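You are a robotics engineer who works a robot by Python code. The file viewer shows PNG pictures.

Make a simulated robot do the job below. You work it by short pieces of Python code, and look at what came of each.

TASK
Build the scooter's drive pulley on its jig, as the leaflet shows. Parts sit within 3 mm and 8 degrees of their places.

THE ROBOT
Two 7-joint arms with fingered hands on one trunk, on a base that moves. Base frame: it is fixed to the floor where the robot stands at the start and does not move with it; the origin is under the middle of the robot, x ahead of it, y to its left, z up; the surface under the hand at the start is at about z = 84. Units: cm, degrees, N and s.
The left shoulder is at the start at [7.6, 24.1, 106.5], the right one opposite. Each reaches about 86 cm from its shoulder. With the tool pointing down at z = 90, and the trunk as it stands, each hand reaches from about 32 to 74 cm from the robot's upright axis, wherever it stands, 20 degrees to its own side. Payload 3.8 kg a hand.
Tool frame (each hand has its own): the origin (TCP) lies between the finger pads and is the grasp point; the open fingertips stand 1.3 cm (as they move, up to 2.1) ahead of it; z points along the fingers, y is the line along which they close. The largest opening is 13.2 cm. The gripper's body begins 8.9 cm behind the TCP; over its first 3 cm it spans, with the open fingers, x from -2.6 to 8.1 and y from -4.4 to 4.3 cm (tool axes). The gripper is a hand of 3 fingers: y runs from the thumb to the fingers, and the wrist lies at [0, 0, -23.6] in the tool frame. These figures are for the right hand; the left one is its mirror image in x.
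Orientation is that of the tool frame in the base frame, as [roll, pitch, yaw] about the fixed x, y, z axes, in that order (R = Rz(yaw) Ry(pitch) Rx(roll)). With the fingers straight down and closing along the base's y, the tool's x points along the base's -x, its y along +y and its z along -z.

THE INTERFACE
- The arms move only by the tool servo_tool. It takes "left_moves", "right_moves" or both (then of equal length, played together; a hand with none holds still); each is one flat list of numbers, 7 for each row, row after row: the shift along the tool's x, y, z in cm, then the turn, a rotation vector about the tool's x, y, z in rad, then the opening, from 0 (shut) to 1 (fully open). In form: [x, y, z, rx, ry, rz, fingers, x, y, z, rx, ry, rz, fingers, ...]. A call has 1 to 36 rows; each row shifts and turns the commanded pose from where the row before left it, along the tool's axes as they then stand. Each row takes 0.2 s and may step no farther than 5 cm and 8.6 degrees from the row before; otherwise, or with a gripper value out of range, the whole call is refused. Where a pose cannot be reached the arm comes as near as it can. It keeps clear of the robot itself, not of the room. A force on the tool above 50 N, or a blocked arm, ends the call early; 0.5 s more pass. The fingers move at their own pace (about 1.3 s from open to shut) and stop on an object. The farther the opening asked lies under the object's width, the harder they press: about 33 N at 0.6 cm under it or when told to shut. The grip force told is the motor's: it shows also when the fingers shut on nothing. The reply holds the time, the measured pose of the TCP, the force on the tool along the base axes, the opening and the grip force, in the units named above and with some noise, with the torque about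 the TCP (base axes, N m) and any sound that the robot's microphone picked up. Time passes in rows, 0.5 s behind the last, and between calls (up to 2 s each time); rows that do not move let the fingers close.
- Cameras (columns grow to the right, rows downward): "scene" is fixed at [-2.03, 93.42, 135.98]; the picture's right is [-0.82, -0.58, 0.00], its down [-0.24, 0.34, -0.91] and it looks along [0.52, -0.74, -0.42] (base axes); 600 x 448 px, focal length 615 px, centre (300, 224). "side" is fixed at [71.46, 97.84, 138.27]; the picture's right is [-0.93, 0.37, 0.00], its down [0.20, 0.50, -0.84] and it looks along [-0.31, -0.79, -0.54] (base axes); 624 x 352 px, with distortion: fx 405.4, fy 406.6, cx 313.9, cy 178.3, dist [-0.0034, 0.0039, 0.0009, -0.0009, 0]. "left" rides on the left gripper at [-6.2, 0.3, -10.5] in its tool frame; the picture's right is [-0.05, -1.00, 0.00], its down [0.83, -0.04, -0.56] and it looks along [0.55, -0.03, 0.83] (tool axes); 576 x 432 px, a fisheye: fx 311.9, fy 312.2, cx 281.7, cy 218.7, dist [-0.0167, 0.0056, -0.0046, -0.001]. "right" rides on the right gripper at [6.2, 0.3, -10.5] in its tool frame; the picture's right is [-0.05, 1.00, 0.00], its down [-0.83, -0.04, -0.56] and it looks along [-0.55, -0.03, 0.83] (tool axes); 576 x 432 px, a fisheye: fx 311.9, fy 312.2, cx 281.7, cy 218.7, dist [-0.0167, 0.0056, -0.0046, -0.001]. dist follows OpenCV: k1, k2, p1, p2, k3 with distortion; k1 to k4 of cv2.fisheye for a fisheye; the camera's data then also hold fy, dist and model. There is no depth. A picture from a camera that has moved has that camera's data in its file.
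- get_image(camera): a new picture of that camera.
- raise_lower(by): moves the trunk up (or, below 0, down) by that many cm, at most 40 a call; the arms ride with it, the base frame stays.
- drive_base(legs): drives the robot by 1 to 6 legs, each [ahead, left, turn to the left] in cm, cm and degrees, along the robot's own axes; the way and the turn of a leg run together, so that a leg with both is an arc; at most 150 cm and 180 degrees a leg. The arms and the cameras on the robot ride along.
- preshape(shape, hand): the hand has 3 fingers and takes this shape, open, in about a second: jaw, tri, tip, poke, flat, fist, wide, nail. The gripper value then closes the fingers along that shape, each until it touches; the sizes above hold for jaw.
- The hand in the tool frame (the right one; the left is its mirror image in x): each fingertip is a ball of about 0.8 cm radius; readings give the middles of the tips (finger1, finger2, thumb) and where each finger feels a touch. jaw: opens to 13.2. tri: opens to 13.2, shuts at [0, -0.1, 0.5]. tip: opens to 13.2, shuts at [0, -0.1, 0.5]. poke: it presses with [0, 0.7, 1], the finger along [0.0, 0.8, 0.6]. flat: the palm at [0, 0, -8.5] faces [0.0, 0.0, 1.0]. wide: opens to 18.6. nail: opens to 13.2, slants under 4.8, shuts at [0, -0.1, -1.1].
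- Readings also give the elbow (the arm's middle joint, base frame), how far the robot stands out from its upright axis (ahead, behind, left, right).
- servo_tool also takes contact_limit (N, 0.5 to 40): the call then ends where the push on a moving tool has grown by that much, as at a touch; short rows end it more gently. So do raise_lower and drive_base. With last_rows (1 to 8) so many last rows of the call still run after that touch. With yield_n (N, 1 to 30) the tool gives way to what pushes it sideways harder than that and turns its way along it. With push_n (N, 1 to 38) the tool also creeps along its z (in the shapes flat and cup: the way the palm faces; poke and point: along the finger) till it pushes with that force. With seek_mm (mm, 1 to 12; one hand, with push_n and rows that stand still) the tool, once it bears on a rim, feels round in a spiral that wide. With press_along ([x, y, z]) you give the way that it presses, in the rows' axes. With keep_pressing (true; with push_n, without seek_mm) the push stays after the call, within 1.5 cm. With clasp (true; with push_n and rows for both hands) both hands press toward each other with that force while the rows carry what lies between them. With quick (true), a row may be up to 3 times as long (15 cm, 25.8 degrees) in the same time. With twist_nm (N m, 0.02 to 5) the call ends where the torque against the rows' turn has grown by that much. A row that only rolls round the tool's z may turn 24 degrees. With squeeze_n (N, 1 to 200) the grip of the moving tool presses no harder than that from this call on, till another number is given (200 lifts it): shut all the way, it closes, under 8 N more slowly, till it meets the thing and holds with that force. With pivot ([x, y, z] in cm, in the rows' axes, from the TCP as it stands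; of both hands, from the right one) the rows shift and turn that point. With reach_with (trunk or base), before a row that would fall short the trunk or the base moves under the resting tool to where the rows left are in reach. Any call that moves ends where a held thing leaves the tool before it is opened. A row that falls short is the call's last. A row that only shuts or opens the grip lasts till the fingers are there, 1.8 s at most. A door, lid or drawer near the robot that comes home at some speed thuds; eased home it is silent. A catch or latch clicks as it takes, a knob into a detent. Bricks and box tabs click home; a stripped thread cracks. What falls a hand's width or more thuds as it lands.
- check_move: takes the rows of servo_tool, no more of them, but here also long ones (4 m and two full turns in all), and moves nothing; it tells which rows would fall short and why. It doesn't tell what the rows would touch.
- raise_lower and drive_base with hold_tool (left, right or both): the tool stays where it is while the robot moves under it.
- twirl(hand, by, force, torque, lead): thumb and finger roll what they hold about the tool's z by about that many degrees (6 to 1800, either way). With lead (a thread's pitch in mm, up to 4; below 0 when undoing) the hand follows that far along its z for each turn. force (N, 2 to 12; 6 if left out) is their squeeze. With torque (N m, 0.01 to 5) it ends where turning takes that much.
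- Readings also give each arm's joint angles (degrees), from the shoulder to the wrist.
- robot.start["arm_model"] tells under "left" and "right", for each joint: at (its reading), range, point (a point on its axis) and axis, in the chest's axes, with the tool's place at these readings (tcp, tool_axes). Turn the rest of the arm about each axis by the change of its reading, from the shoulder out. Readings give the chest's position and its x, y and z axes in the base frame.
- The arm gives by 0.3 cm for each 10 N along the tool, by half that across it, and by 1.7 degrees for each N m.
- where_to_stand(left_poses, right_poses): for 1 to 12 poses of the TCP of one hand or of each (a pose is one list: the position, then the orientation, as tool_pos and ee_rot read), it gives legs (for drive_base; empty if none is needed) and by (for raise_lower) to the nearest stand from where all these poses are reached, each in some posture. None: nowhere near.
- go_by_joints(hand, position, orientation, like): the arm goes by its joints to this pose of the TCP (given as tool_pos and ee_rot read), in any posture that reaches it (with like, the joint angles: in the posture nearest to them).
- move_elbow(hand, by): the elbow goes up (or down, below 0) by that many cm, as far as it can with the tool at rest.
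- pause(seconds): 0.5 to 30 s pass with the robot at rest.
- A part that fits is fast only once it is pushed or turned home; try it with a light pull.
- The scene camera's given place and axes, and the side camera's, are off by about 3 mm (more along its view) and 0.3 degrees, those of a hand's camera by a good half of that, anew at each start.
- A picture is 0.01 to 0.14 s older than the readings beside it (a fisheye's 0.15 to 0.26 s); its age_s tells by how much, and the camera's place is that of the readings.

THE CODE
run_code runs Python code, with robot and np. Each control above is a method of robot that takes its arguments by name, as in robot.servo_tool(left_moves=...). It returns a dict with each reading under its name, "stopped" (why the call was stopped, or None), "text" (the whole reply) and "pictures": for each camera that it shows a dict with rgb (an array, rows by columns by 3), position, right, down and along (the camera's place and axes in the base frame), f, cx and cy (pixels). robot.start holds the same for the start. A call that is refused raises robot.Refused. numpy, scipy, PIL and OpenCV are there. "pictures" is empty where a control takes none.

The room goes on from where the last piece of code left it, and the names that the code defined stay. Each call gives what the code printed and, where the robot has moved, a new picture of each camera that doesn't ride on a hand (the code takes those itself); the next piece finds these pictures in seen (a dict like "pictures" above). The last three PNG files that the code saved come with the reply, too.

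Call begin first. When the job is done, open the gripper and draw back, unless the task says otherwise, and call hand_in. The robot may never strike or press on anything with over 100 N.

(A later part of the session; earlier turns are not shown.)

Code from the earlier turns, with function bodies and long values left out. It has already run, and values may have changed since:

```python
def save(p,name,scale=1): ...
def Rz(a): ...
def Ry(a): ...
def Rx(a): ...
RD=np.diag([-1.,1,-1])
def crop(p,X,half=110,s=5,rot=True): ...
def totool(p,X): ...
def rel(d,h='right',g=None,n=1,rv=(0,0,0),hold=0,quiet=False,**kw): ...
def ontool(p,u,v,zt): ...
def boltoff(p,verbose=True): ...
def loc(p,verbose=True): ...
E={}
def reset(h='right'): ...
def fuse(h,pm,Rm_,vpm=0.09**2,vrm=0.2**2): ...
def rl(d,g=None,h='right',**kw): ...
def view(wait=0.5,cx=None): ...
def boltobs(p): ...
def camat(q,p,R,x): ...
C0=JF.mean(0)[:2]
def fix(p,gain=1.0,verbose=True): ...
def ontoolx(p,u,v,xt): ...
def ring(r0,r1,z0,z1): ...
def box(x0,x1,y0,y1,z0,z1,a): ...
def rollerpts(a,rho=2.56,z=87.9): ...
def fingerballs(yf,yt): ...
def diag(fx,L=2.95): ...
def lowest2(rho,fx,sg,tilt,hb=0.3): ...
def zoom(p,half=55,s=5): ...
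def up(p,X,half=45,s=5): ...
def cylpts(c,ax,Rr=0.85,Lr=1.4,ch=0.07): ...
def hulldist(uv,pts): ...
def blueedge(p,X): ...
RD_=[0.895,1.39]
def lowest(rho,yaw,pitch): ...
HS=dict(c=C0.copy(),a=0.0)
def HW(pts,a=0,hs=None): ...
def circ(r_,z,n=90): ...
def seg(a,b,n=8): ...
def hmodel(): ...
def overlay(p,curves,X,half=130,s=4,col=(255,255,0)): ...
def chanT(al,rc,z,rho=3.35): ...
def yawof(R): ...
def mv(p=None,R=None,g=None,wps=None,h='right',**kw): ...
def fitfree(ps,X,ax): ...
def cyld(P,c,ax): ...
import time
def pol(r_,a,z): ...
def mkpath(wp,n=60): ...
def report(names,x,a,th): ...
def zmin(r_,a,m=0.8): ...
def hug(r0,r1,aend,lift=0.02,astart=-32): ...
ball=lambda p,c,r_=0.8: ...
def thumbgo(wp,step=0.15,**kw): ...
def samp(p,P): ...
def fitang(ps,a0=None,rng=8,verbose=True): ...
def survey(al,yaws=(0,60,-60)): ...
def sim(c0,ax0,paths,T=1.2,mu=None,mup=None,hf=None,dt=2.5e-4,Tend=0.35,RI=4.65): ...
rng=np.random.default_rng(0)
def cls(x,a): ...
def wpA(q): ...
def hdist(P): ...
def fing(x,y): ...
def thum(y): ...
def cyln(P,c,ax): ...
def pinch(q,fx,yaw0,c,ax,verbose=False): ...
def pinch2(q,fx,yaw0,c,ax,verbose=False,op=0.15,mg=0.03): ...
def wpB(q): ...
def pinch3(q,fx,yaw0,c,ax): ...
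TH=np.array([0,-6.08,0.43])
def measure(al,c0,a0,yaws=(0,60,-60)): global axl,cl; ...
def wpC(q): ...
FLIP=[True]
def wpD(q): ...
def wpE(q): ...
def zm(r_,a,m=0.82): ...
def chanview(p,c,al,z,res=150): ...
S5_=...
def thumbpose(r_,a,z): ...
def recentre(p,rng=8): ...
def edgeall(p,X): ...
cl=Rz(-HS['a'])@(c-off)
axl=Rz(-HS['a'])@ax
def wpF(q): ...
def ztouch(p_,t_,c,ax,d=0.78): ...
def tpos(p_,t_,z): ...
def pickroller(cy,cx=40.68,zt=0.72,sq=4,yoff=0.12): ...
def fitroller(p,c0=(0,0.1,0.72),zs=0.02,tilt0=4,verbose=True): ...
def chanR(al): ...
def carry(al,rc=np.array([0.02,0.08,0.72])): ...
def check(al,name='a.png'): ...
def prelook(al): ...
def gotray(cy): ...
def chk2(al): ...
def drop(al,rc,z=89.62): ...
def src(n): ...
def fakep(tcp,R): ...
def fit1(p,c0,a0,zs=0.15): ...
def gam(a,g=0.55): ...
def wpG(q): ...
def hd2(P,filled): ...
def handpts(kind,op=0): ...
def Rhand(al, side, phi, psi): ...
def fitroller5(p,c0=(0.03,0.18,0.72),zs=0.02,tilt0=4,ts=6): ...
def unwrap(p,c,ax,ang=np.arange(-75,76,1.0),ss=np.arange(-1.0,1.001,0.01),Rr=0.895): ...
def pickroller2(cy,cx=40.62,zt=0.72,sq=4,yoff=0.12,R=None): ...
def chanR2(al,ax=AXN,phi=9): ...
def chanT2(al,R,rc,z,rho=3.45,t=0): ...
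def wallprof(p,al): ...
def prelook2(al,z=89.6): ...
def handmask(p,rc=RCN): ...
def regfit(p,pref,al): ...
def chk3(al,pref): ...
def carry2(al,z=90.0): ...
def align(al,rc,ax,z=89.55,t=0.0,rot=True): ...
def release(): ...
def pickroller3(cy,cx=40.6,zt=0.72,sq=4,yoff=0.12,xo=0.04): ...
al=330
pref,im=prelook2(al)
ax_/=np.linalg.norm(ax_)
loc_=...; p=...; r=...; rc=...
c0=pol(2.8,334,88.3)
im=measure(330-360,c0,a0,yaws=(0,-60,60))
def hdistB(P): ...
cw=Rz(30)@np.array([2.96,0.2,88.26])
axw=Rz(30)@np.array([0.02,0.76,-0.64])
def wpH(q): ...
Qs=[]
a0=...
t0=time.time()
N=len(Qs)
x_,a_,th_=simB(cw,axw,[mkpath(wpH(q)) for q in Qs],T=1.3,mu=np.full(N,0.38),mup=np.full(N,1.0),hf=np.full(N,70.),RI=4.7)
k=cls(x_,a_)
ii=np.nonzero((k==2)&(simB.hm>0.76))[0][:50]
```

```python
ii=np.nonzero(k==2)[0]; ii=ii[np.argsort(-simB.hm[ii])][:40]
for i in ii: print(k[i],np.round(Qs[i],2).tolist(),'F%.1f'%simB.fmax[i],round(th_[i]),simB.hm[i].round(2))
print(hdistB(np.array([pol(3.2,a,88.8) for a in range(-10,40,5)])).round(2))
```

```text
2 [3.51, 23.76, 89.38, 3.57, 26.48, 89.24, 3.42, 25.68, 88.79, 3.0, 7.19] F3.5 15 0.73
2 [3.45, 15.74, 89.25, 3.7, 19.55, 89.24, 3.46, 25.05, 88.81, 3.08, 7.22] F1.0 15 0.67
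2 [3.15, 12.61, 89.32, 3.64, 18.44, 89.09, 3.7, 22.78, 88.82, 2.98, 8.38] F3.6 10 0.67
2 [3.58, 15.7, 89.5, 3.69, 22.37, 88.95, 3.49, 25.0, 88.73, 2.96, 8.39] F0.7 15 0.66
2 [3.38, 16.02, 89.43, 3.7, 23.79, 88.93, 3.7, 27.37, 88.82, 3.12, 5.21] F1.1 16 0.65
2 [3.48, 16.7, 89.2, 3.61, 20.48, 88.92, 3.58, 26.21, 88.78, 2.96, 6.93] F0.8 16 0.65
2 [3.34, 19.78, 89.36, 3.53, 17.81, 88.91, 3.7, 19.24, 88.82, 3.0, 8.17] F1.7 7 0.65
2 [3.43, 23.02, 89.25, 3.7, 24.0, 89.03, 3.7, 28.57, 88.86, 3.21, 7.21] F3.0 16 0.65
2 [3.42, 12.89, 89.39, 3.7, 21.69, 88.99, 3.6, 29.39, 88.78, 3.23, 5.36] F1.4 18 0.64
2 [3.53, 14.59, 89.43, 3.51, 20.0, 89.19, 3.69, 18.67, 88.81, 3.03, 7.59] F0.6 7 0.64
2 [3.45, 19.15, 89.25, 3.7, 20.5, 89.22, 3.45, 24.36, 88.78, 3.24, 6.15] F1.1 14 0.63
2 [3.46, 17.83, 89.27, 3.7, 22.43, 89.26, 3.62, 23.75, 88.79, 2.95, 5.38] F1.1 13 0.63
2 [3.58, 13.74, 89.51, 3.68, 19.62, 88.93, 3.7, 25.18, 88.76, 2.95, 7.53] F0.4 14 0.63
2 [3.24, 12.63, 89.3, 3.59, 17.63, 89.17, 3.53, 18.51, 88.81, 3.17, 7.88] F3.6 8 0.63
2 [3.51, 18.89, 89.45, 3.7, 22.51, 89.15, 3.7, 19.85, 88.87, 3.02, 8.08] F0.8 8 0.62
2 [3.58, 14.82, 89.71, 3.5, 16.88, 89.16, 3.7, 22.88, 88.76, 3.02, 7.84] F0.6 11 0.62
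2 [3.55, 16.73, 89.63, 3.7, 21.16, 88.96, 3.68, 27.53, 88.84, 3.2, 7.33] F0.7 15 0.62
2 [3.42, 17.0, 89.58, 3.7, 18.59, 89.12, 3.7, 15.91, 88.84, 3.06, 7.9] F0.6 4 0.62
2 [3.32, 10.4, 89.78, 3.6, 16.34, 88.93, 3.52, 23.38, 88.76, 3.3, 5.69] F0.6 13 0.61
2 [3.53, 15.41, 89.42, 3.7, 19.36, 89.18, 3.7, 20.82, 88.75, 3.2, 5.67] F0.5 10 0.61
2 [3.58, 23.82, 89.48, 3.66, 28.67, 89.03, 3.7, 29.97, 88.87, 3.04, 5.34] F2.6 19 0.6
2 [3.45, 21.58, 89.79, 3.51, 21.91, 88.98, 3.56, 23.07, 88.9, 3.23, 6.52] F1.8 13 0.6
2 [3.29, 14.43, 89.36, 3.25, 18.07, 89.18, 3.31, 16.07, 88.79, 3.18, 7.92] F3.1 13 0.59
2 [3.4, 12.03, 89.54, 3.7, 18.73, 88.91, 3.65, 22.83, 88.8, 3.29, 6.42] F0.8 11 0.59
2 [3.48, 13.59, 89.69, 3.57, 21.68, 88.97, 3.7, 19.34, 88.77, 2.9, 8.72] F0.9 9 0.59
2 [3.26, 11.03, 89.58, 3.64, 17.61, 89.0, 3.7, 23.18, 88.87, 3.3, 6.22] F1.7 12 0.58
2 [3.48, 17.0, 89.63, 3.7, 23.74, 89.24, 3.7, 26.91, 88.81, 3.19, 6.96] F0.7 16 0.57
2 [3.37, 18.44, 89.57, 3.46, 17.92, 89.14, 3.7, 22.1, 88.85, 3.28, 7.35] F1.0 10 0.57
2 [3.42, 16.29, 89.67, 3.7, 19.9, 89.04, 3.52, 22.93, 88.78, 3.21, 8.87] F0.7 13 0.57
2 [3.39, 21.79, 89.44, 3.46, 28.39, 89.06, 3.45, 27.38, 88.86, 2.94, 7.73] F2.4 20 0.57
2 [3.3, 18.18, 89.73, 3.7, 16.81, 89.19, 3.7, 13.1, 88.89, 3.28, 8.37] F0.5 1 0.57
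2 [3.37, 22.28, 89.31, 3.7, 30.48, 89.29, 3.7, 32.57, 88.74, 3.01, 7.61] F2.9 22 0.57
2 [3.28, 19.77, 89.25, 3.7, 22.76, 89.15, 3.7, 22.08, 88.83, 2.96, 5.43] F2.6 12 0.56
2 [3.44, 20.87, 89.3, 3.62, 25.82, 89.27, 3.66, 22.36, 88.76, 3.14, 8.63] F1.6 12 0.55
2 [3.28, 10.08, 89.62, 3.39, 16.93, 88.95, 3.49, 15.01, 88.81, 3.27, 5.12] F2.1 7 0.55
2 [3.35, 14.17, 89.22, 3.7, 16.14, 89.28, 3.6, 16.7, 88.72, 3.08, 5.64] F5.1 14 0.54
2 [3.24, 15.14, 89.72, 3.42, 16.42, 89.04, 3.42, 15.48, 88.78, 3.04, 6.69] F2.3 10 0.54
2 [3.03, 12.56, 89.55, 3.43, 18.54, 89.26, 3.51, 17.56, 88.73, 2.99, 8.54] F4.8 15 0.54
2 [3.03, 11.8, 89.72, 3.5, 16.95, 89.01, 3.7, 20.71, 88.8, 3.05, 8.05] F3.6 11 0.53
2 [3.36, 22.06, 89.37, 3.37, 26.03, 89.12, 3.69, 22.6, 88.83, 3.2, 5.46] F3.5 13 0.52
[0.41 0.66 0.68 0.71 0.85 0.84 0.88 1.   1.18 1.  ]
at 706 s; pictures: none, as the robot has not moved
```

```python
S6_=S5_.replace("def sim(","def simB(").replace("hdist(rz(b))","hdistB(rz(b))").replace("sim.hm","simB.hm").replace("sim.fmax","simB.fmax")
S6_=S6_.replace("        u=thd+tz/0.3*dt;","        tz=tz+ribtq(b)\n        u=thd+tz/0.3*dt;")
NB_c=np.array(pol(2.6,-30,87.96)); NB_a=Rz(-30)@np.array([0,1.,0])
def ribtq(b):
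    cp=np.clip(b,[3.88,-0.11,87],[4.62,0.11,89.5]); d=b-cp; L=np.linalg.norm(d,axis=1)+1e-9
    T=-1000*np.maximum(0.78-L,0)*(b[:,0]*d[:,1]-b[:,1]*d[:,0])/L
    e=b-NB_c; s_=e@NB_a; rv=e-np.outer(s_,NB_a); rr=np.linalg.norm(rv,axis=1)
    d=np.outer(np.maximum(s_-0.695,0),NB_a)+rv*(np.maximum(rr-0.895,0)/rr)[:,None]; L=np.linalg.norm(d,axis=1)+1e-9
    return T-1000*np.maximum(0.78-L,0)*(b[:,0]*d[:,1]-b[:,1]*d[:,0])/L
exec(S6_)
Qs=[]
while len(Qs)<320:
    a0=rng.uniform(0,20); a1=a0+rng.uniform(-3,9); a2=a1+rng.uniform(-4,10); r0=rng.uniform(2.3,3.3); r1=np.clip(r0+rng.uniform(-0.3,0.4),2.5,3.35); r2=np.clip(r1+rng.uniform(-0.3,0.5),2.55,3.35)
    Qs.append([r0,a0,rng.uniform(89.3,89.8),r1,a1,rng.uniform(88.9,89.3),r2,a2,rng.uniform(88.72,88.9),np.clip(r2+rng.uniform(-0.3,0.3),2.75,3.1),rng.uniform(2,7)])
t0=time.time();N=len(Qs); x_,a_,th_=simB(cw,axw,[mkpath(wpH(q)) for q in Qs],T=1.3,mu=np.full(N,0.38),mup=np.full(N,1.0),hf=np.full(N,70.),RI=4.7)
k=cls(x_,a_); print(time.time()-t0,np.unique(k,return_counts=True), np.histogram(np.abs(a_[:,2]),np.arange(0,1.01,.1))[0])
ii=np.nonzero(k==2)[0]; ii=ii[np.argsort(-simB.hm[ii])][:40]
for i in ii: print(k[i],np.round(Qs[i],2).tolist(),'F%.1f'%simB.fmax[i],round(th_[i]),simB.hm[i].round(2))
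GOOD=[Qs[i] for i in ii]
```

```text
157.7230818271637 (array([0, 1, 2]), array([ 14, 302,   4])) [  4   0   0   0  10  33 203  68   2   0]
2 [3.1, 4.98, 89.49, 2.89, 7.38, 88.98, 3.25, 14.43, 88.73, 3.1, 2.38] F2.1 6 0.78
2 [3.27, 14.86, 89.43, 3.35, 15.78, 89.14, 3.35, 12.01, 88.74, 3.1, 5.41] F2.2 2 0.71
2 [3.25, 5.31, 89.64, 3.35, 9.18, 89.3, 3.34, 12.9, 88.77, 3.1, 3.68] F2.3 3 0.71
2 [2.95, 1.94, 89.46, 3.35, 4.88, 89.25, 3.35, 11.96, 88.73, 3.1, 2.71] F2.6 2 0.66
at 706 s; pictures: none, as the robot has not moved
```

```python
def evalq(Qs,pert=True,st=None):
    N=len(Qs); dp=rng.normal(0,0.04,(N,3))*pert
    c_,ax_=(cw,axw) if st is None else st
    x_,a_,th_=simB(c_,ax_,[mkpath(wpH(q))+d for q,d in zip(Qs,dp)],T=1.1,mu=rng.uniform(0.32,0.48,N),mup=rng.uniform(0.8,1.2,N),hf=rng.uniform(55,90,N),RI=4.7,Tend=0.25)
    return cls(x_,a_),th_,np.degrees(np.arcsin(np.abs(a_[:,2])))
seeds=GOOD+[[3.51, 23.76, 89.38, 3.57, 26.48, 89.24, 3.42, 25.68, 88.79, 3.0, 7.19],[3.45, 15.74, 89.25, 3.7, 19.55, 89.24, 3.46, 25.05, 88.81, 3.08, 7.22],[3.58, 15.7, 89.5, 3.69, 22.37, 88.95, 3.49, 25.0, 88.73, 2.96, 8.39],[3.53, 14.59, 89.43, 3.51, 20.0, 89.19, 3.69, 18.67, 88.81, 3.03, 7.59]]
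sd=np.array([0.1,2,0.1,0.1,2,0.08,0.1,2.5,0.03,0.1,1.5])
Qs=[]; sid=[]
for j,s_ in enumerate(seeds):
    for i in range(40):
        q=np.array(s_)+sd*rng.normal(size=11); q[8]=max(q[8],88.72); q[[0,3,6]]=np.minimum(q[[0,3,6]],3.75); Qs.append(q); sid.append(j)
t0=time.time(); k,th_,tl=evalq(Qs); sid=np.array(sid); print(time.time()-t0)
for j in range(len(seeds)): m=sid==j; print(j,(k[m]==2).sum(),(k[m]<1).sum(),np.median(simB.hm[m]).round(2),np.median(simB.fmax[m]).round(1),np.median(th_[m]).round())
Qa=np.array(Qs); hm=simB.hm.copy(); fm=simB.fmax.copy()
ii=np.nonzero(k==2)[0]; ii=ii[np.argsort(-hm[ii])][:30]
for i in ii: print(sid[i],np.round(Qs[i],2).tolist(),'F%.1f'%fm[i],round(th_[i]),hm[i].round(2))
```

```text
137.6312267780304
0 13 0 0.74 1.7 5.0
1 9 0 0.72 1.8 0.0
2 4 0 0.69 2.5 1.0
3 7 0 0.67 2.1 1.0
4 10 1 0.72 4.6 13.0
5 7 0 0.74 1.4 11.0
6 11 0 0.73 0.8 13.0
7 12 0 0.72 0.8 6.0
0 [3.05, 3.35, 89.67, 2.79, 8.06, 89.03, 3.17, 15.61, 88.73, 2.89, 2.97] F2.9 12 0.83
0 [3.09, 5.68, 89.56, 2.83, 8.02, 88.98, 3.24, 16.14, 88.78, 2.94, 2.64] F1.7 6 0.83
6 [3.53, 18.04, 89.6, 3.75, 20.43, 88.96, 3.48, 26.14, 88.76, 2.91, 7.64] F0.7 14 0.75
6 [3.58, 15.72, 89.44, 3.66, 22.41, 88.98, 3.43, 25.57, 88.76, 2.96, 6.48] F1.0 14 0.75
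0 [3.12, 4.41, 89.5, 2.82, 5.15, 89.03, 3.35, 12.08, 88.73, 2.92, 3.13] F0.8 2 0.74
6 [3.52, 19.38, 89.63, 3.75, 21.47, 89.1, 3.5, 24.76, 88.76, 2.89, 8.14] F0.9 13 0.74
0 [3.09, 7.34, 89.53, 2.87, 5.76, 88.88, 3.24, 12.28, 88.78, 3.27, 2.59] F1.3 0 0.73
0 [3.11, 5.49, 89.42, 3.0, 6.74, 89.07, 3.5, 15.23, 88.74, 3.18, 3.63] F0.5 4 0.73
0 [2.96, 3.36, 89.74, 2.78, 5.56, 89.06, 3.26, 14.36, 88.72, 3.08, 3.63] F1.2 5 0.73
7 [3.68, 13.26, 89.48, 3.44, 20.46, 89.12, 3.6, 21.26, 88.78, 3.04, 6.71] F0.7 8 0.72
0 [3.14, 3.18, 89.43, 2.69, 9.62, 88.88, 3.36, 11.93, 88.72, 3.02, 1.39] F1.6 3 0.72
7 [3.75, 14.54, 89.48, 3.58, 19.1, 89.22, 3.69, 20.04, 88.82, 3.17, 7.26] F0.4 5 0.72
7 [3.52, 13.58, 89.37, 3.54, 19.22, 89.21, 3.75, 16.18, 88.82, 3.05, 7.17] F0.7 3 0.72
5 [3.43, 16.4, 89.24, 3.75, 23.07, 89.29, 3.44, 25.59, 88.82, 3.04, 8.56] F0.8 13 0.72
0 [3.12, 3.26, 89.62, 2.77, 6.75, 88.79, 3.22, 12.87, 88.77, 3.34, 0.88] F1.9 1 0.72
1 [3.24, 12.92, 89.39, 3.35, 14.63, 88.96, 3.27, 9.67, 88.72, 3.21, 5.47] F2.4 -2 0.72
1 [3.22, 11.52, 89.49, 3.51, 18.05, 89.23, 3.45, 13.79, 88.77, 3.24, 2.3] F1.1 3 0.72
7 [3.37, 13.97, 89.31, 3.48, 20.21, 89.15, 3.57, 18.83, 88.83, 3.28, 9.19] F0.7 -1 0.72
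1 [3.21, 15.74, 89.58, 3.39, 18.36, 89.24, 3.45, 12.57, 88.73, 3.05, 5.4] F1.0 0 0.72
0 [3.2, 3.45, 89.72, 2.81, 5.74, 89.0, 3.27, 19.14, 88.74, 3.07, 3.25] F1.3 10 0.72
1 [3.23, 15.9, 89.67, 3.37, 18.48, 89.1, 3.32, 11.02, 88.75, 3.03, 3.0] F3.6 3 0.71
5 [3.46, 16.72, 89.21, 3.74, 20.1, 89.21, 3.35, 28.13, 88.75, 3.26, 6.84] F1.3 16 0.71
5 [3.42, 14.49, 89.32, 3.66, 16.54, 89.21, 3.53, 25.03, 88.83, 3.08, 7.2] F1.2 13 0.71
6 [3.42, 14.5, 89.61, 3.62, 21.8, 88.96, 3.57, 24.34, 88.79, 2.96, 6.79] F1.3 12 0.71
7 [3.53, 17.71, 89.42, 3.41, 22.07, 89.27, 3.52, 19.02, 88.76, 2.94, 6.65] F1.0 8 0.71
4 [3.56, 24.34, 89.28, 3.36, 30.97, 89.4, 3.46, 22.97, 88.79, 3.01, 6.43] F2.3 12 0.71
6 [3.47, 17.68, 89.59, 3.75, 24.18, 88.95, 3.59, 26.76, 88.75, 3.01, 6.02] F0.8 15 0.71
0 [3.11, 1.91, 89.34, 2.83, 5.74, 88.99, 3.14, 13.5, 88.72, 2.99, 4.23] F1.7 2 0.71
4 [3.46, 22.36, 89.46, 3.54, 29.23, 89.44, 3.44, 25.67, 88.77, 2.89, 7.43] F2.9 14 0.71
5 [3.36, 16.44, 89.33, 3.71, 19.42, 89.23, 3.39, 23.68, 88.83, 2.92, 6.72] F1.9 12 0.7
at 706 s; pictures: none, as the robot has not moved
```

```python
fam={'A':Qa[(k==2)&(sid==0)],'B':Qa[(k==2)&((sid==6)|(sid==5))],'C':Qa[(k==2)&(sid==7)]}
for it in range(2):
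    Qs=[];sid2=[]
    for j,(nm,X) in enumerate(fam.items()):
        mu_=X.mean(0); s_=0.6*X.std(0)+0.1*sd
        for i in range(90):
            q=mu_+s_*rng.normal(size=11); q[8]=max(q[8],88.72); q[[0,3,6]]=np.minimum(q[[0,3,6]],3.78); Qs.append(q); sid2.append(j)
    k2,th2,tl2=evalq(Qs); sid2=np.array(sid2); Q2=np.array(Qs)
    for j,nm in enumerate(list(fam)):
        m=sid2==j; print(it,nm,(k2[m]==2).sum(),(k2[m]<1).sum(),np.median(simB.hm[m]).round(2),simB.fmax[m].max().round(1),np.median(th2[m]).round(),np.percentile(tl2[m&(k2==1)],[10,50,90]).round(),Q2[m&(k2==2)].mean(0).round(2).tolist())
        fam[nm]=Q2[m&(k2==2)]
```

```text
0 A 42 0 0.75 5.2 4.0 [24. 29. 39.] [3.08, 4.18, 89.56, 2.83, 7.11, 88.98, 3.32, 14.12, 88.74, 3.07, 2.76]
0 B 44 0 0.71 6.6 13.0 [15. 24. 28.] [3.43, 16.14, 89.35, 3.7, 21.39, 89.06, 3.5, 24.91, 88.76, 3.0, 7.37]
0 C 23 0 0.71 4.1 6.0 [18. 21. 27.] [3.47, 15.05, 89.42, 3.5, 20.27, 89.2, 3.68, 19.9, 88.8, 3.01, 7.6]
1 A 54 0 0.73 4.4 5.0 [23. 32. 39.] [3.09, 3.96, 89.56, 2.83, 7.16, 88.97, 3.32, 14.21, 88.74, 3.06, 2.71]
1 B 55 0 0.7 6.9 13.0 [16. 18. 28.] [3.42, 16.07, 89.34, 3.71, 21.28, 89.08, 3.51, 25.08, 88.77, 3.0, 7.49]
1 C 42 0 0.71 4.9 6.0 [15. 18. 22.] [3.45, 15.07, 89.4, 3.49, 20.16, 89.21, 3.68, 19.83, 88.8, 3.02, 7.65]
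at 706 s; pictures: none, as the robot has not moved
```

```python
OF=300
t,R=thumbpose(3.42,OF+16.07,93.5); r=mv(t,R,g=0.8,step=2,quiet=True)
t,R=thumbpose(3.42,OF+16.07,90.5); r=mv(t,R,step=0.7,contact_limit=4); print(r['right_fingertips'])
p=view(); recentre(p)
r=thumbgo([(3.42,OF+16.07,90.2),(3.42,OF+16.07,89.36),(3.71,OF+21.28,89.08),(3.51,OF+25.08,88.77)],step=0.1,contact_limit=7,hold=2); print(r.get('right_touch'))
pA=view()
r=thumbgo([(3.0,OF+17.6,88.87)],step=0.1,contact_limit=6)
pM=view()
r=thumbgo([(3.0,OF+17.6,89.9)],step=0.2); r=thumbgo([(3.2,OF+17.6,92.5)],step=0.8)
pB=view(); HS['a']+=10; recentre(pB,15)
Xc=HW(pol(2.8,OF+30,88.2))[0]
save(np.hstack([gam(crop(q,Xc,60,5),0.7) for q in (pA,pM,pB)]),'a.png')
```

```text
est [55.2  44.52 91.42] read [55.25, 44.45, 91.37] [175.0, 14.8, -142.5] F [-0.3, 0.8, 0.1] w 10.4 gf 0.0 stop None
[[1.14, 6.1, 0.5], [-1.13, 6.05, 0.5], [0.04, -6.16, 0.43]]
housing angle 73.3 offset [-0.12  0.17] score 18.7 median 1.9
est [54.34 44.58 89.96] read [54.29, 44.64, 89.99] [175.7, 15.4, -133.4] F [1.8, 0.34, 5.02] w 10.6 gf 0.0 stop stopped in row 27 (right hand): the force on the tool changed by as much as was asked; the
[None, None, [0.15, -6.2, 0.65]]
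est [54.56 44.57 89.86] read [54.62, 44.67, 89.89] [175.7, 15.7, -139.5] F [0.7, 1.9, 3.7] w 10.58 gf 0.0 stop stopped in row 5 (right hand): the force on the tool changed by as much as was asked; the 
est [54.6  44.44 90.79] read [54.59, 44.37, 90.71] [174.4, 14.6, -141.3] F [-0.1, 0.0, -0.6] w 10.69 gf 0.1 stop None
est [54.76 44.53 93.39] read [54.73, 44.42, 93.3] [174.4, 14.6, -141.3] F [0.5, -0.4, -0.1] w 10.69 gf 0.1 stop None
housing angle 80.5 offset [-0.04  0.08] score 20.1 median 0.9
at 722 s; pictures: scene, side, a.png
```

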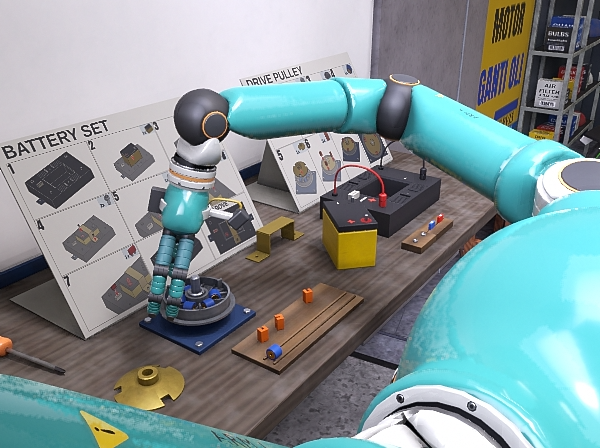

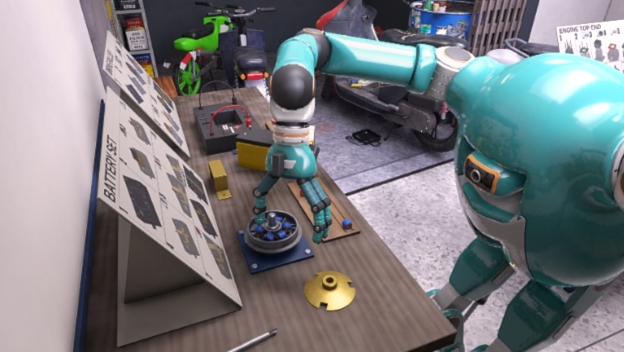

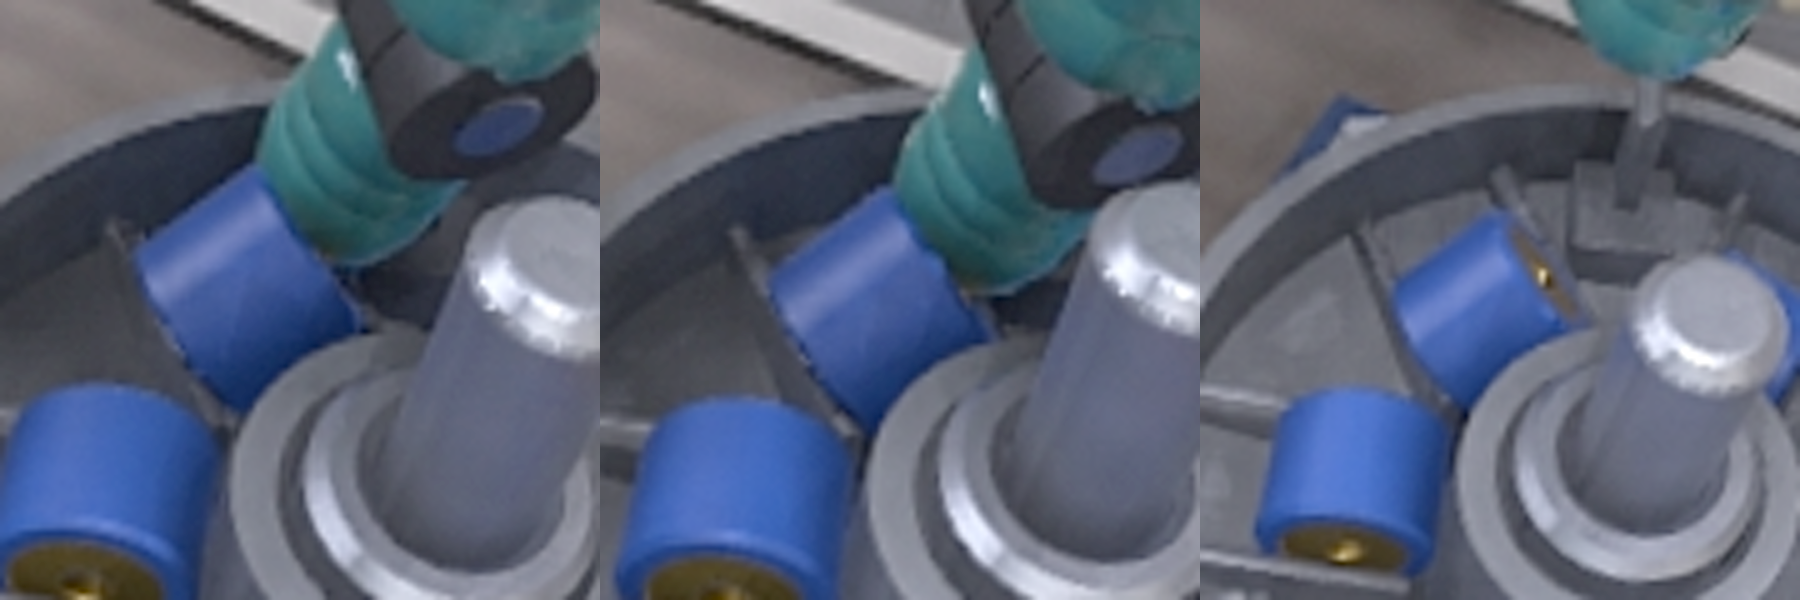

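```python
for qq in (pA,pM):
    xA=fitang([qq],HS['a'],12); offA=np.r_[C0+xA[1:],0]; tb=Rz(-300-xA[0])@(qq['tcp']+qq['R']@TH-offA); print('thumb r,a,z',np.hypot(*tb[:2]).round(2),np.degrees(np.arctan2(tb[1],tb[0])).round(1),tb[2].round(2),hdistB(tb[None]))
mv(np.r_[E['right']['p'][:2],95.5],g=0.8,quiet=True)
c0=pol(2.8,334,88.3)
a0=[Rz(330)@np.array([0,np.cos(t),-np.sin(t)]) for t in np.radians([30,48])]
im=measure(330-360,c0,a0,yaws=(0,-60,60))
print((Rz(-330)@cl).round(2),(Rz(-330)@axl).round(2))
save(im,'a.png')
```

```text
housing angle 84.7 offset [-0.05  0.12] score 15.6 median 0.8
thumb r,a,z 3.6 14.2 89.05 [0.86540316]
housing angle 80.4 offset [-0.22 -0.01] score 16.0 median 1.2
thumb r,a,z 3.36 14.4 89.01 [0.95631793]
housing angle 80.4 offset [-0.1  -0.05] score 20.4 median 1.0
now r 2.63 a -25 z 88.15 axis(r,t,z) [ 0.11  0.73 -0.67] turn 0
[ 2.62  0.21 88.15] [ 0.06  0.74 -0.67]
at 731 s; pictures: scene, side, a.png
```

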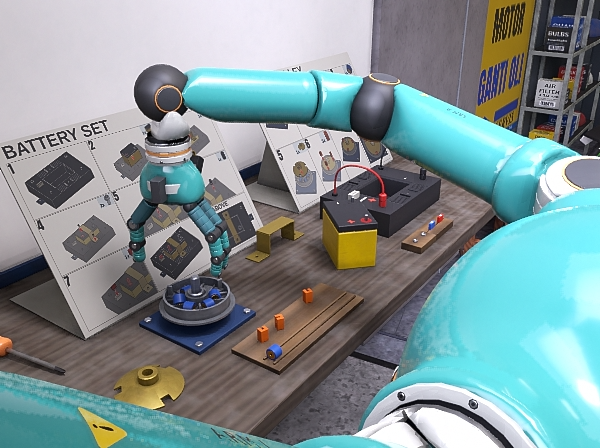

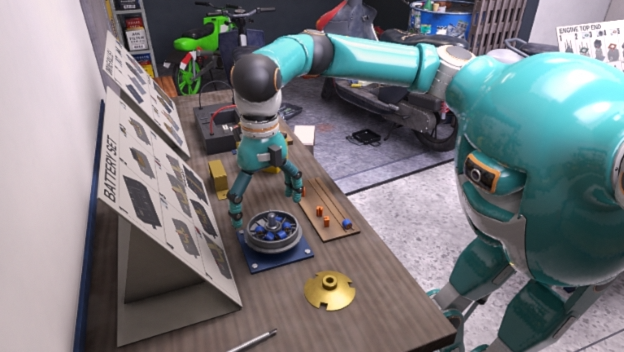

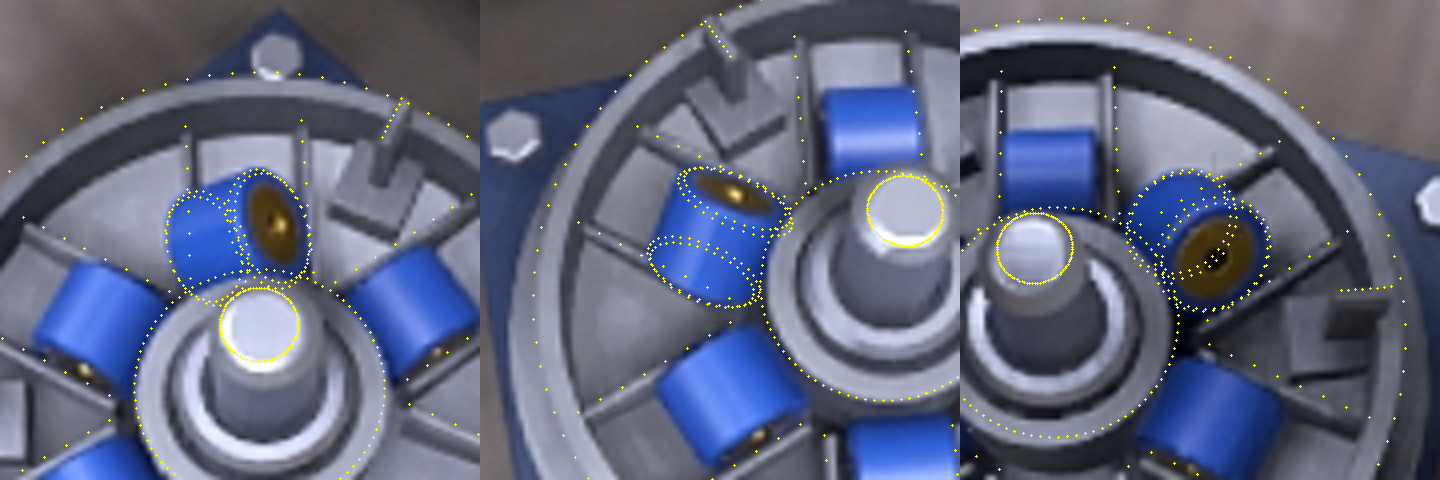

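```python
RB=0.9
def ribd(b):
    cp=np.clip(b,[3.85,-0.13,87],[4.62,0.13,89.5]); d=b-cp; return d,np.linalg.norm(d,axis=1)+1e-9
def ribtq(b):
    d,L=ribd(b); T=-1000*np.maximum(RB-L,0)*(b[:,0]*d[:,1]-b[:,1]*d[:,0])/L
    e=b-NB_c; s_=e@NB_a; rv=e-np.outer(s_,NB_a); rr=np.linalg.norm(rv,axis=1)
    d=np.outer(np.maximum(s_-0.695,0),NB_a)+rv*(np.maximum(rr-0.895,0)/rr)[:,None]; L=np.linalg.norm(d,axis=1)+1e-9
    return T-1000*np.maximum(0.8-L,0)*(b[:,0]*d[:,1]-b[:,1]*d[:,0])/L
def hdistB(P): return np.minimum(hd2(P@Rz(60).T,[30,150]),ribd(P)[1]-(RB-0.78))
cw=Rz(30)@np.array([2.63,0.19,88.25]); axw=Rz(30)@np.array([0.05,0.74,-0.67])
Qs=[]
while len(Qs)<330:
    a0=rng.uniform(-2,18); a1=a0+rng.uniform(-3,9); a2=a1+rng.uniform(-4,12); r0=rng.uniform(2.5,3.3); r1=np.clip(r0+rng.uniform(-0.4,0.3),2.55,3.25); r2=np.clip(r1+rng.uniform(-0.3,0.5),2.6,3.25)
    Qs.append([r0,a0,rng.uniform(89.3,89.8),r1,a1,rng.uniform(88.85,89.3),r2,a2,rng.uniform(88.72,88.85),np.clip(r2+rng.uniform(-0.3,0.2),2.75,2.95),rng.uniform(2,6)])
t0=time.time(); k,th_,tl=evalq(Qs,False); hm=simB.hm.copy(); fm=simB.fmax.copy()
print(time.time()-t0,np.unique(k,return_counts=True), np.histogram(tl,np.arange(0,91,5))[0])
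ii=np.nonzero((tl<33)&(k>0))[0]; ii=ii[np.argsort(tl[ii])][:40]
for i in ii: print(k[i],round(tl[i]),np.round(Qs[i],2).tolist(),'F%.1f'%fm[i],round(th_[i]),hm[i].round(2))
GOOD=[Qs[i] for i in ii]
```

```text
127.75935459136963 (array([0, 1]), array([  2, 328])) [  0   0   0   0   1  10  19  67 180  51   1   1   0   0   0   0   0   0]
1 25 [2.94, 7.77, 89.7, 3.07, 5.46, 89.14, 3.25, 7.99, 88.73, 2.95, 2.8] F2.2 -2 0.69
1 27 [2.55, -1.76, 89.67, 2.55, -1.29, 88.99, 2.98, 3.4, 88.77, 2.95, 2.33] F0.7 -5 0.78
1 27 [2.65, 5.91, 89.62, 2.77, 5.51, 88.95, 3.1, 13.81, 88.84, 2.95, 4.85] F0.6 4 0.76
1 28 [3.06, 5.78, 89.4, 3.17, 3.87, 88.86, 3.24, 11.91, 88.74, 2.95, 4.69] F1.4 1 0.69
1 28 [3.21, -0.86, 89.64, 3.25, 0.12, 89.12, 3.25, 10.49, 88.72, 2.95, 2.92] F1.9 0 0.48
1 29 [2.73, 1.84, 89.37, 2.55, 1.11, 88.89, 2.6, 5.15, 88.75, 2.75, 3.57] F1.3 -1 0.76
1 29 [2.99, -0.1, 89.5, 3.2, 1.63, 89.18, 3.25, 7.17, 88.78, 2.95, 4.91] F1.5 -5 0.52
1 29 [3.11, 8.28, 89.72, 3.11, 9.09, 89.11, 3.24, 19.72, 88.83, 2.95, 4.41] F1.5 7 0.73
1 29 [2.73, 1.86, 89.43, 2.55, 1.39, 88.86, 2.92, 12.27, 88.77, 2.76, 5.85] F0.6 4 0.75
1 29 [2.66, -1.98, 89.31, 2.55, 0.61, 88.97, 2.99, 4.51, 88.74, 2.75, 5.95] F1.3 -4 0.77
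1 29 [3.06, -0.3, 89.73, 3.25, 3.75, 88.91, 3.17, 6.89, 88.84, 2.95, 2.25] F1.2 -4 0.53
1 31 [2.79, 2.35, 89.41, 2.55, 0.65, 89.07, 2.6, 9.97, 88.82, 2.75, 2.29] F1.3 5 0.77
1 32 [2.68, 2.03, 89.57, 2.76, 1.84, 88.99, 2.68, 10.0, 88.78, 2.75, 5.69] F0.5 2 0.76
1 32 [3.13, 0.11, 89.49, 3.11, 7.73, 88.93, 3.25, 15.43, 88.76, 2.95, 4.48] F2.7 3 0.6
1 32 [3.18, 6.24, 89.42, 2.86, 3.83, 88.87, 3.2, 4.3, 88.72, 2.95, 2.71] F2.1 -5 0.68
1 32 [3.27, 12.92, 89.32, 3.25, 21.15, 89.12, 3.25, 21.98, 88.78, 2.95, 3.83] F4.2 11 0.75
1 32 [2.78, 8.56, 89.65, 3.07, 8.69, 89.02, 3.25, 19.1, 88.72, 2.95, 2.22] F2.2 9 0.76
1 33 [3.19, -0.01, 89.53, 3.23, 4.99, 89.25, 3.25, 6.91, 88.82, 2.95, 5.07] F2.9 -7 0.52
1 33 [2.75, 0.95, 89.53, 2.62, 4.02, 88.91, 2.89, 6.06, 88.77, 2.75, 4.04] F0.7 0 0.78
at 731 s; pictures: none, as the robot has not moved
```

```python
X=np.array([GOOD[i] for i in (1,2,5,8,9,11,12,18)])
mu_=X.mean(0); s_=X.std(0)+0.3*sd
for it in range(3):
    Qs=mu_+s_*rng.normal(size=(260,11)); Qs[:,8]=np.maximum(Qs[:,8],88.66); Qs[:,[3,6,9]]=np.maximum(Qs[:,[3,6,9]],2.56)
    k,th_,tl=evalq(Qs); hm=simB.hm.copy(); fm=simB.fmax.copy()
    cost=tl+100*np.maximum(0.75-hm,0)+3*np.maximum(fm-2,0)+50*(k<1)
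    ii=np.argsort(cost)[:35]; mu_=Qs[ii].mean(0); s_=Qs[ii].std(0)*0.9
    print(it,(k==2).sum(),(k<1).sum(),np.percentile(tl,[10,30,50,70,90]).round(),np.median(hm).round(2),np.median(fm).round(1),mu_.round(2).tolist(),s_.round(2).tolist())
for i in ii[:12]: print(k[i],round(tl[i]),np.round(Qs[i],2).tolist(),'F%.1f'%fm[i],round(th_[i]),hm[i].round(2))
```

```text
0 13 0 [28. 32. 35. 39. 42.] 0.76 1.0 [2.69, 1.67, 89.52, 2.6, 1.37, 88.97, 2.98, 10.71, 88.77, 2.8, 5.16] [0.1, 2.75, 0.12, 0.04, 2.06, 0.07, 0.17, 3.48, 0.04, 0.09, 1.34]
1 51 0 [ 0. 27. 30. 34. 39.] 0.75 0.9 [2.7, 1.03, 89.54, 2.59, 0.96, 88.96, 3.09, 11.08, 88.78, 2.8, 4.78] [0.11, 2.29, 0.1, 0.03, 1.85, 0.05, 0.05, 2.47, 0.04, 0.07, 1.36]
2 156 0 [ 0.  0.  0. 27. 34.] 0.74 0.8 [2.72, 1.74, 89.52, 2.6, 0.82, 88.96, 3.07, 10.64, 88.8, 2.81, 4.93] [0.09, 1.93, 0.1, 0.02, 1.83, 0.04, 0.03, 1.95, 0.03, 0.07, 1.07]
2 0 [2.69, 5.43, 89.67, 2.56, -1.86, 89.03, 3.07, 15.1, 88.76, 2.91, 5.21] F1.1 6 0.77
2 0 [2.72, -0.17, 89.58, 2.61, 1.89, 88.91, 3.11, 14.47, 88.82, 2.79, 3.17] F0.5 5 0.75
2 0 [2.7, 3.2, 89.61, 2.62, -0.38, 88.88, 3.1, 10.02, 88.81, 2.84, 5.82] F0.4 2 0.75
2 0 [2.63, 0.72, 89.63, 2.59, -1.26, 88.91, 3.11, 9.19, 88.81, 2.83, 4.25] F0.7 0 0.75
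2 0 [2.8, 1.39, 89.26, 2.57, 0.15, 88.97, 3.06, 8.59, 88.82, 2.68, 2.8] F0.8 0 0.75
2 0 [2.73, 2.52, 89.52, 2.62, 3.2, 89.01, 3.1, 10.67, 88.86, 2.78, 6.47] F0.6 2 0.75
2 0 [2.68, 3.15, 89.68, 2.62, 3.36, 88.96, 3.07, 8.88, 88.77, 2.82, 5.18] F1.0 1 0.78
2 0 [2.55, 2.26, 89.42, 2.6, -1.42, 88.94, 3.02, 4.85, 88.83, 2.92, 3.99] F0.6 -4 0.78
2 0 [2.56, -0.61, 89.41, 2.61, 1.49, 88.97, 3.04, 14.75, 88.75, 2.82, 4.88] F0.9 6 0.75
2 0 [2.65, -1.47, 89.5, 2.6, 0.88, 88.99, 2.99, 8.28, 88.81, 2.78, 4.74] F0.9 1 0.78
2 0 [2.65, 3.72, 89.62, 2.6, 3.9, 88.88, 3.1, 9.65, 88.75, 2.88, 4.26] F1.3 3 0.77
2 0 [2.82, 4.31, 89.38, 2.6, 1.96, 88.94, 3.06, 12.0, 88.74, 2.78, 3.13] F1.1 6 0.75
at 731 s; pictures: none, as the robot has not moved
```

```python
def thumbpose(r_,a,z,lean=10):
    R=Rz(a+HS['a']+(-8 if FLIP[0] else 8))@Ry(-lean)@(Rz(180) if FLIP[0] else np.eye(3))@Rx(5)@RD
    return HW(pol(r_,a,z))[0]-R@TH,R
OF=300
t,R=thumbpose(2.75,OF+1.7,93.8); r=mv(t,R,g=0.8,step=2,quiet=True)
t,R=thumbpose(2.75,OF+1.7,90.2); r=mv(t,R,step=0.5,contact_limit=4); print(r['right_fingertips'])
p=view(); recentre(p)
tb=p['tcp']+p['R']@TH
def ballc(p,c,rad=0.8):
    v=c-p['position']; v/=np.linalg.norm(v); e1=np.cross(v,[0,0,1.]); e1/=np.linalg.norm(e1); e2=np.cross(v,e1); t=np.linspace(0,2*np.pi,40)[:,None]
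    return c+rad*(np.cos(t)*e1+np.sin(t)*e2)
save(gam(overlay(p,hmodel()+[ballc(p,tb),cylpts(HW(cl)[0],Rz(HS['a'])@axl,*RD_)[::3]],tb,90,5),0.7),'a.png')
```

```text
est [55.47 44.47 91.14] read [55.43, 44.48, 91.12] [174.9, 10.0, -149.7] F [0.7, 0.2, 0.6] w 10.69 gf 0.1 stop None
[[1.14, 6.1, 0.5], [-1.13, 6.05, 0.5], [0.04, -6.3, 0.51]]
housing angle 80.5 offset [-0.17  0.02] score 19.4 median 2.7
at 736 s; pictures: scene, side, a.png
```

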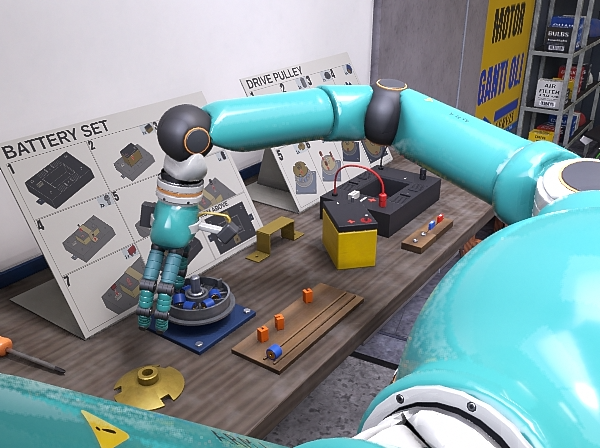

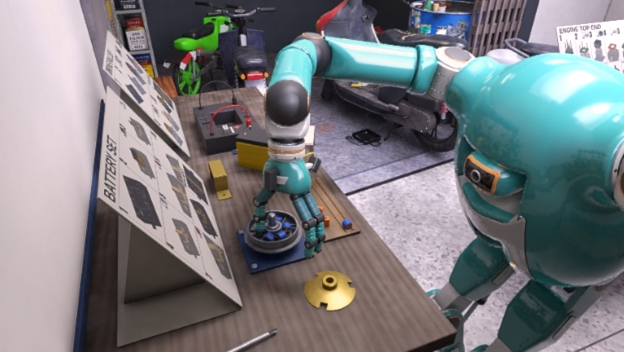

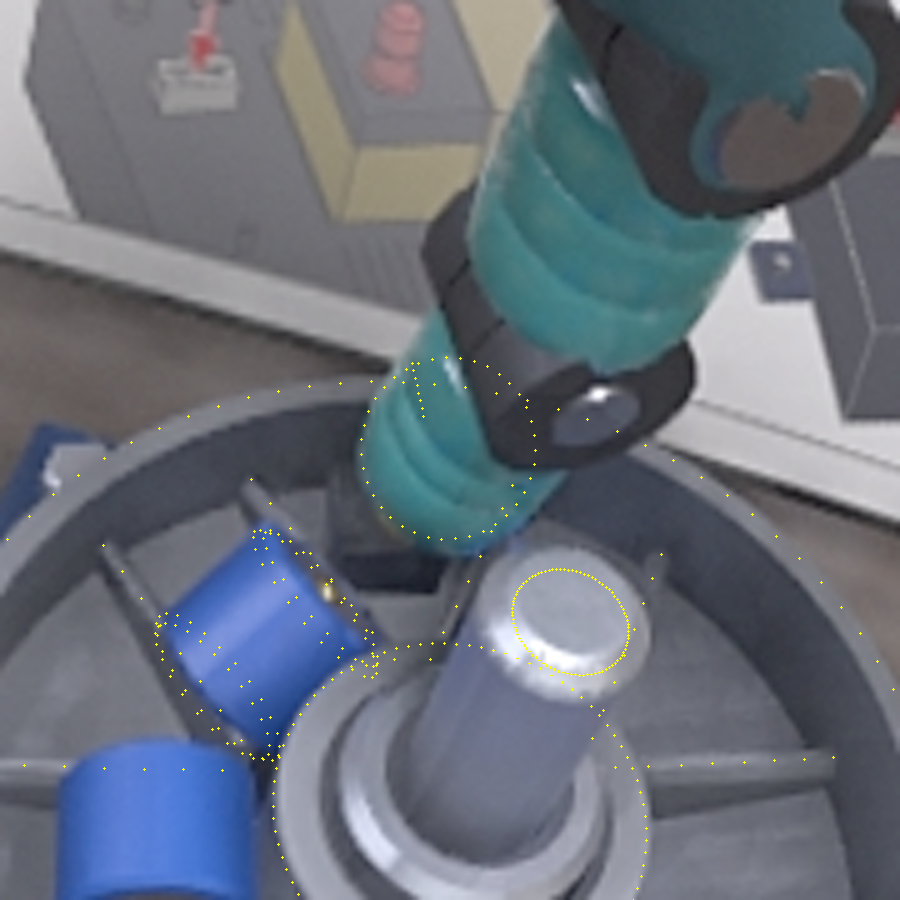

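```python
r=thumbgo([(2.72,OF+3.2,89.55),(2.62,OF+2.8,88.98),(3.07,OF+12.5,88.82)],step=0.08,contact_limit=6,hold=2); print(r.get('right_touch'))
pA=view()
r=thumbgo([(2.81,OF+7.2,88.92)],step=0.08,contact_limit=5)
pM=view()
r=thumbgo([(2.81,OF+7.2,89.9)],step=0.2); r=thumbgo([(3.0,OF+7.2,92.5)],step=0.8)
pB=view(); HS['a']+=3; recentre(pB,12)
Xc=HW(pol(2.8,OF+25,88.2))[0]
save(np.hstack([gam(crop(q,Xc,60,5),0.7) for q in (pA,pM,pB)]),'a.png')
```

```text
est [54.5  44.33 89.77] read [54.73, 44.22, 89.78] [175.0, 10.2, -139.3] F [0.33, -1.45, 2.79] w 10.58 gf 0.1 stop None
[None, None, [0.01, -6.5, 1.21]]
est [54.79 44.38 89.88] read [54.8, 44.53, 89.96] [175.1, 9.9, -144.0] F [1.9, 1.7, 1.8] w 10.55 gf 0.1 stop None
est [54.8  44.34 90.86] read [54.84, 44.31, 90.93] [175.0, 9.9, -144.2] F [-0.4, -0.6, 0.0] w 10.6 gf 0.1 stop None
est [54.96 44.45 93.44] read [54.97, 44.49, 93.41] [175.0, 9.9, -144.2] F [0.5, 0.4, 0.0] w 10.6 gf 0.1 stop None
housing angle 83.4 offset [-0.09  0.03] score 21.1 median 0.9
at 747 s; pictures: scene, side, a.png
```

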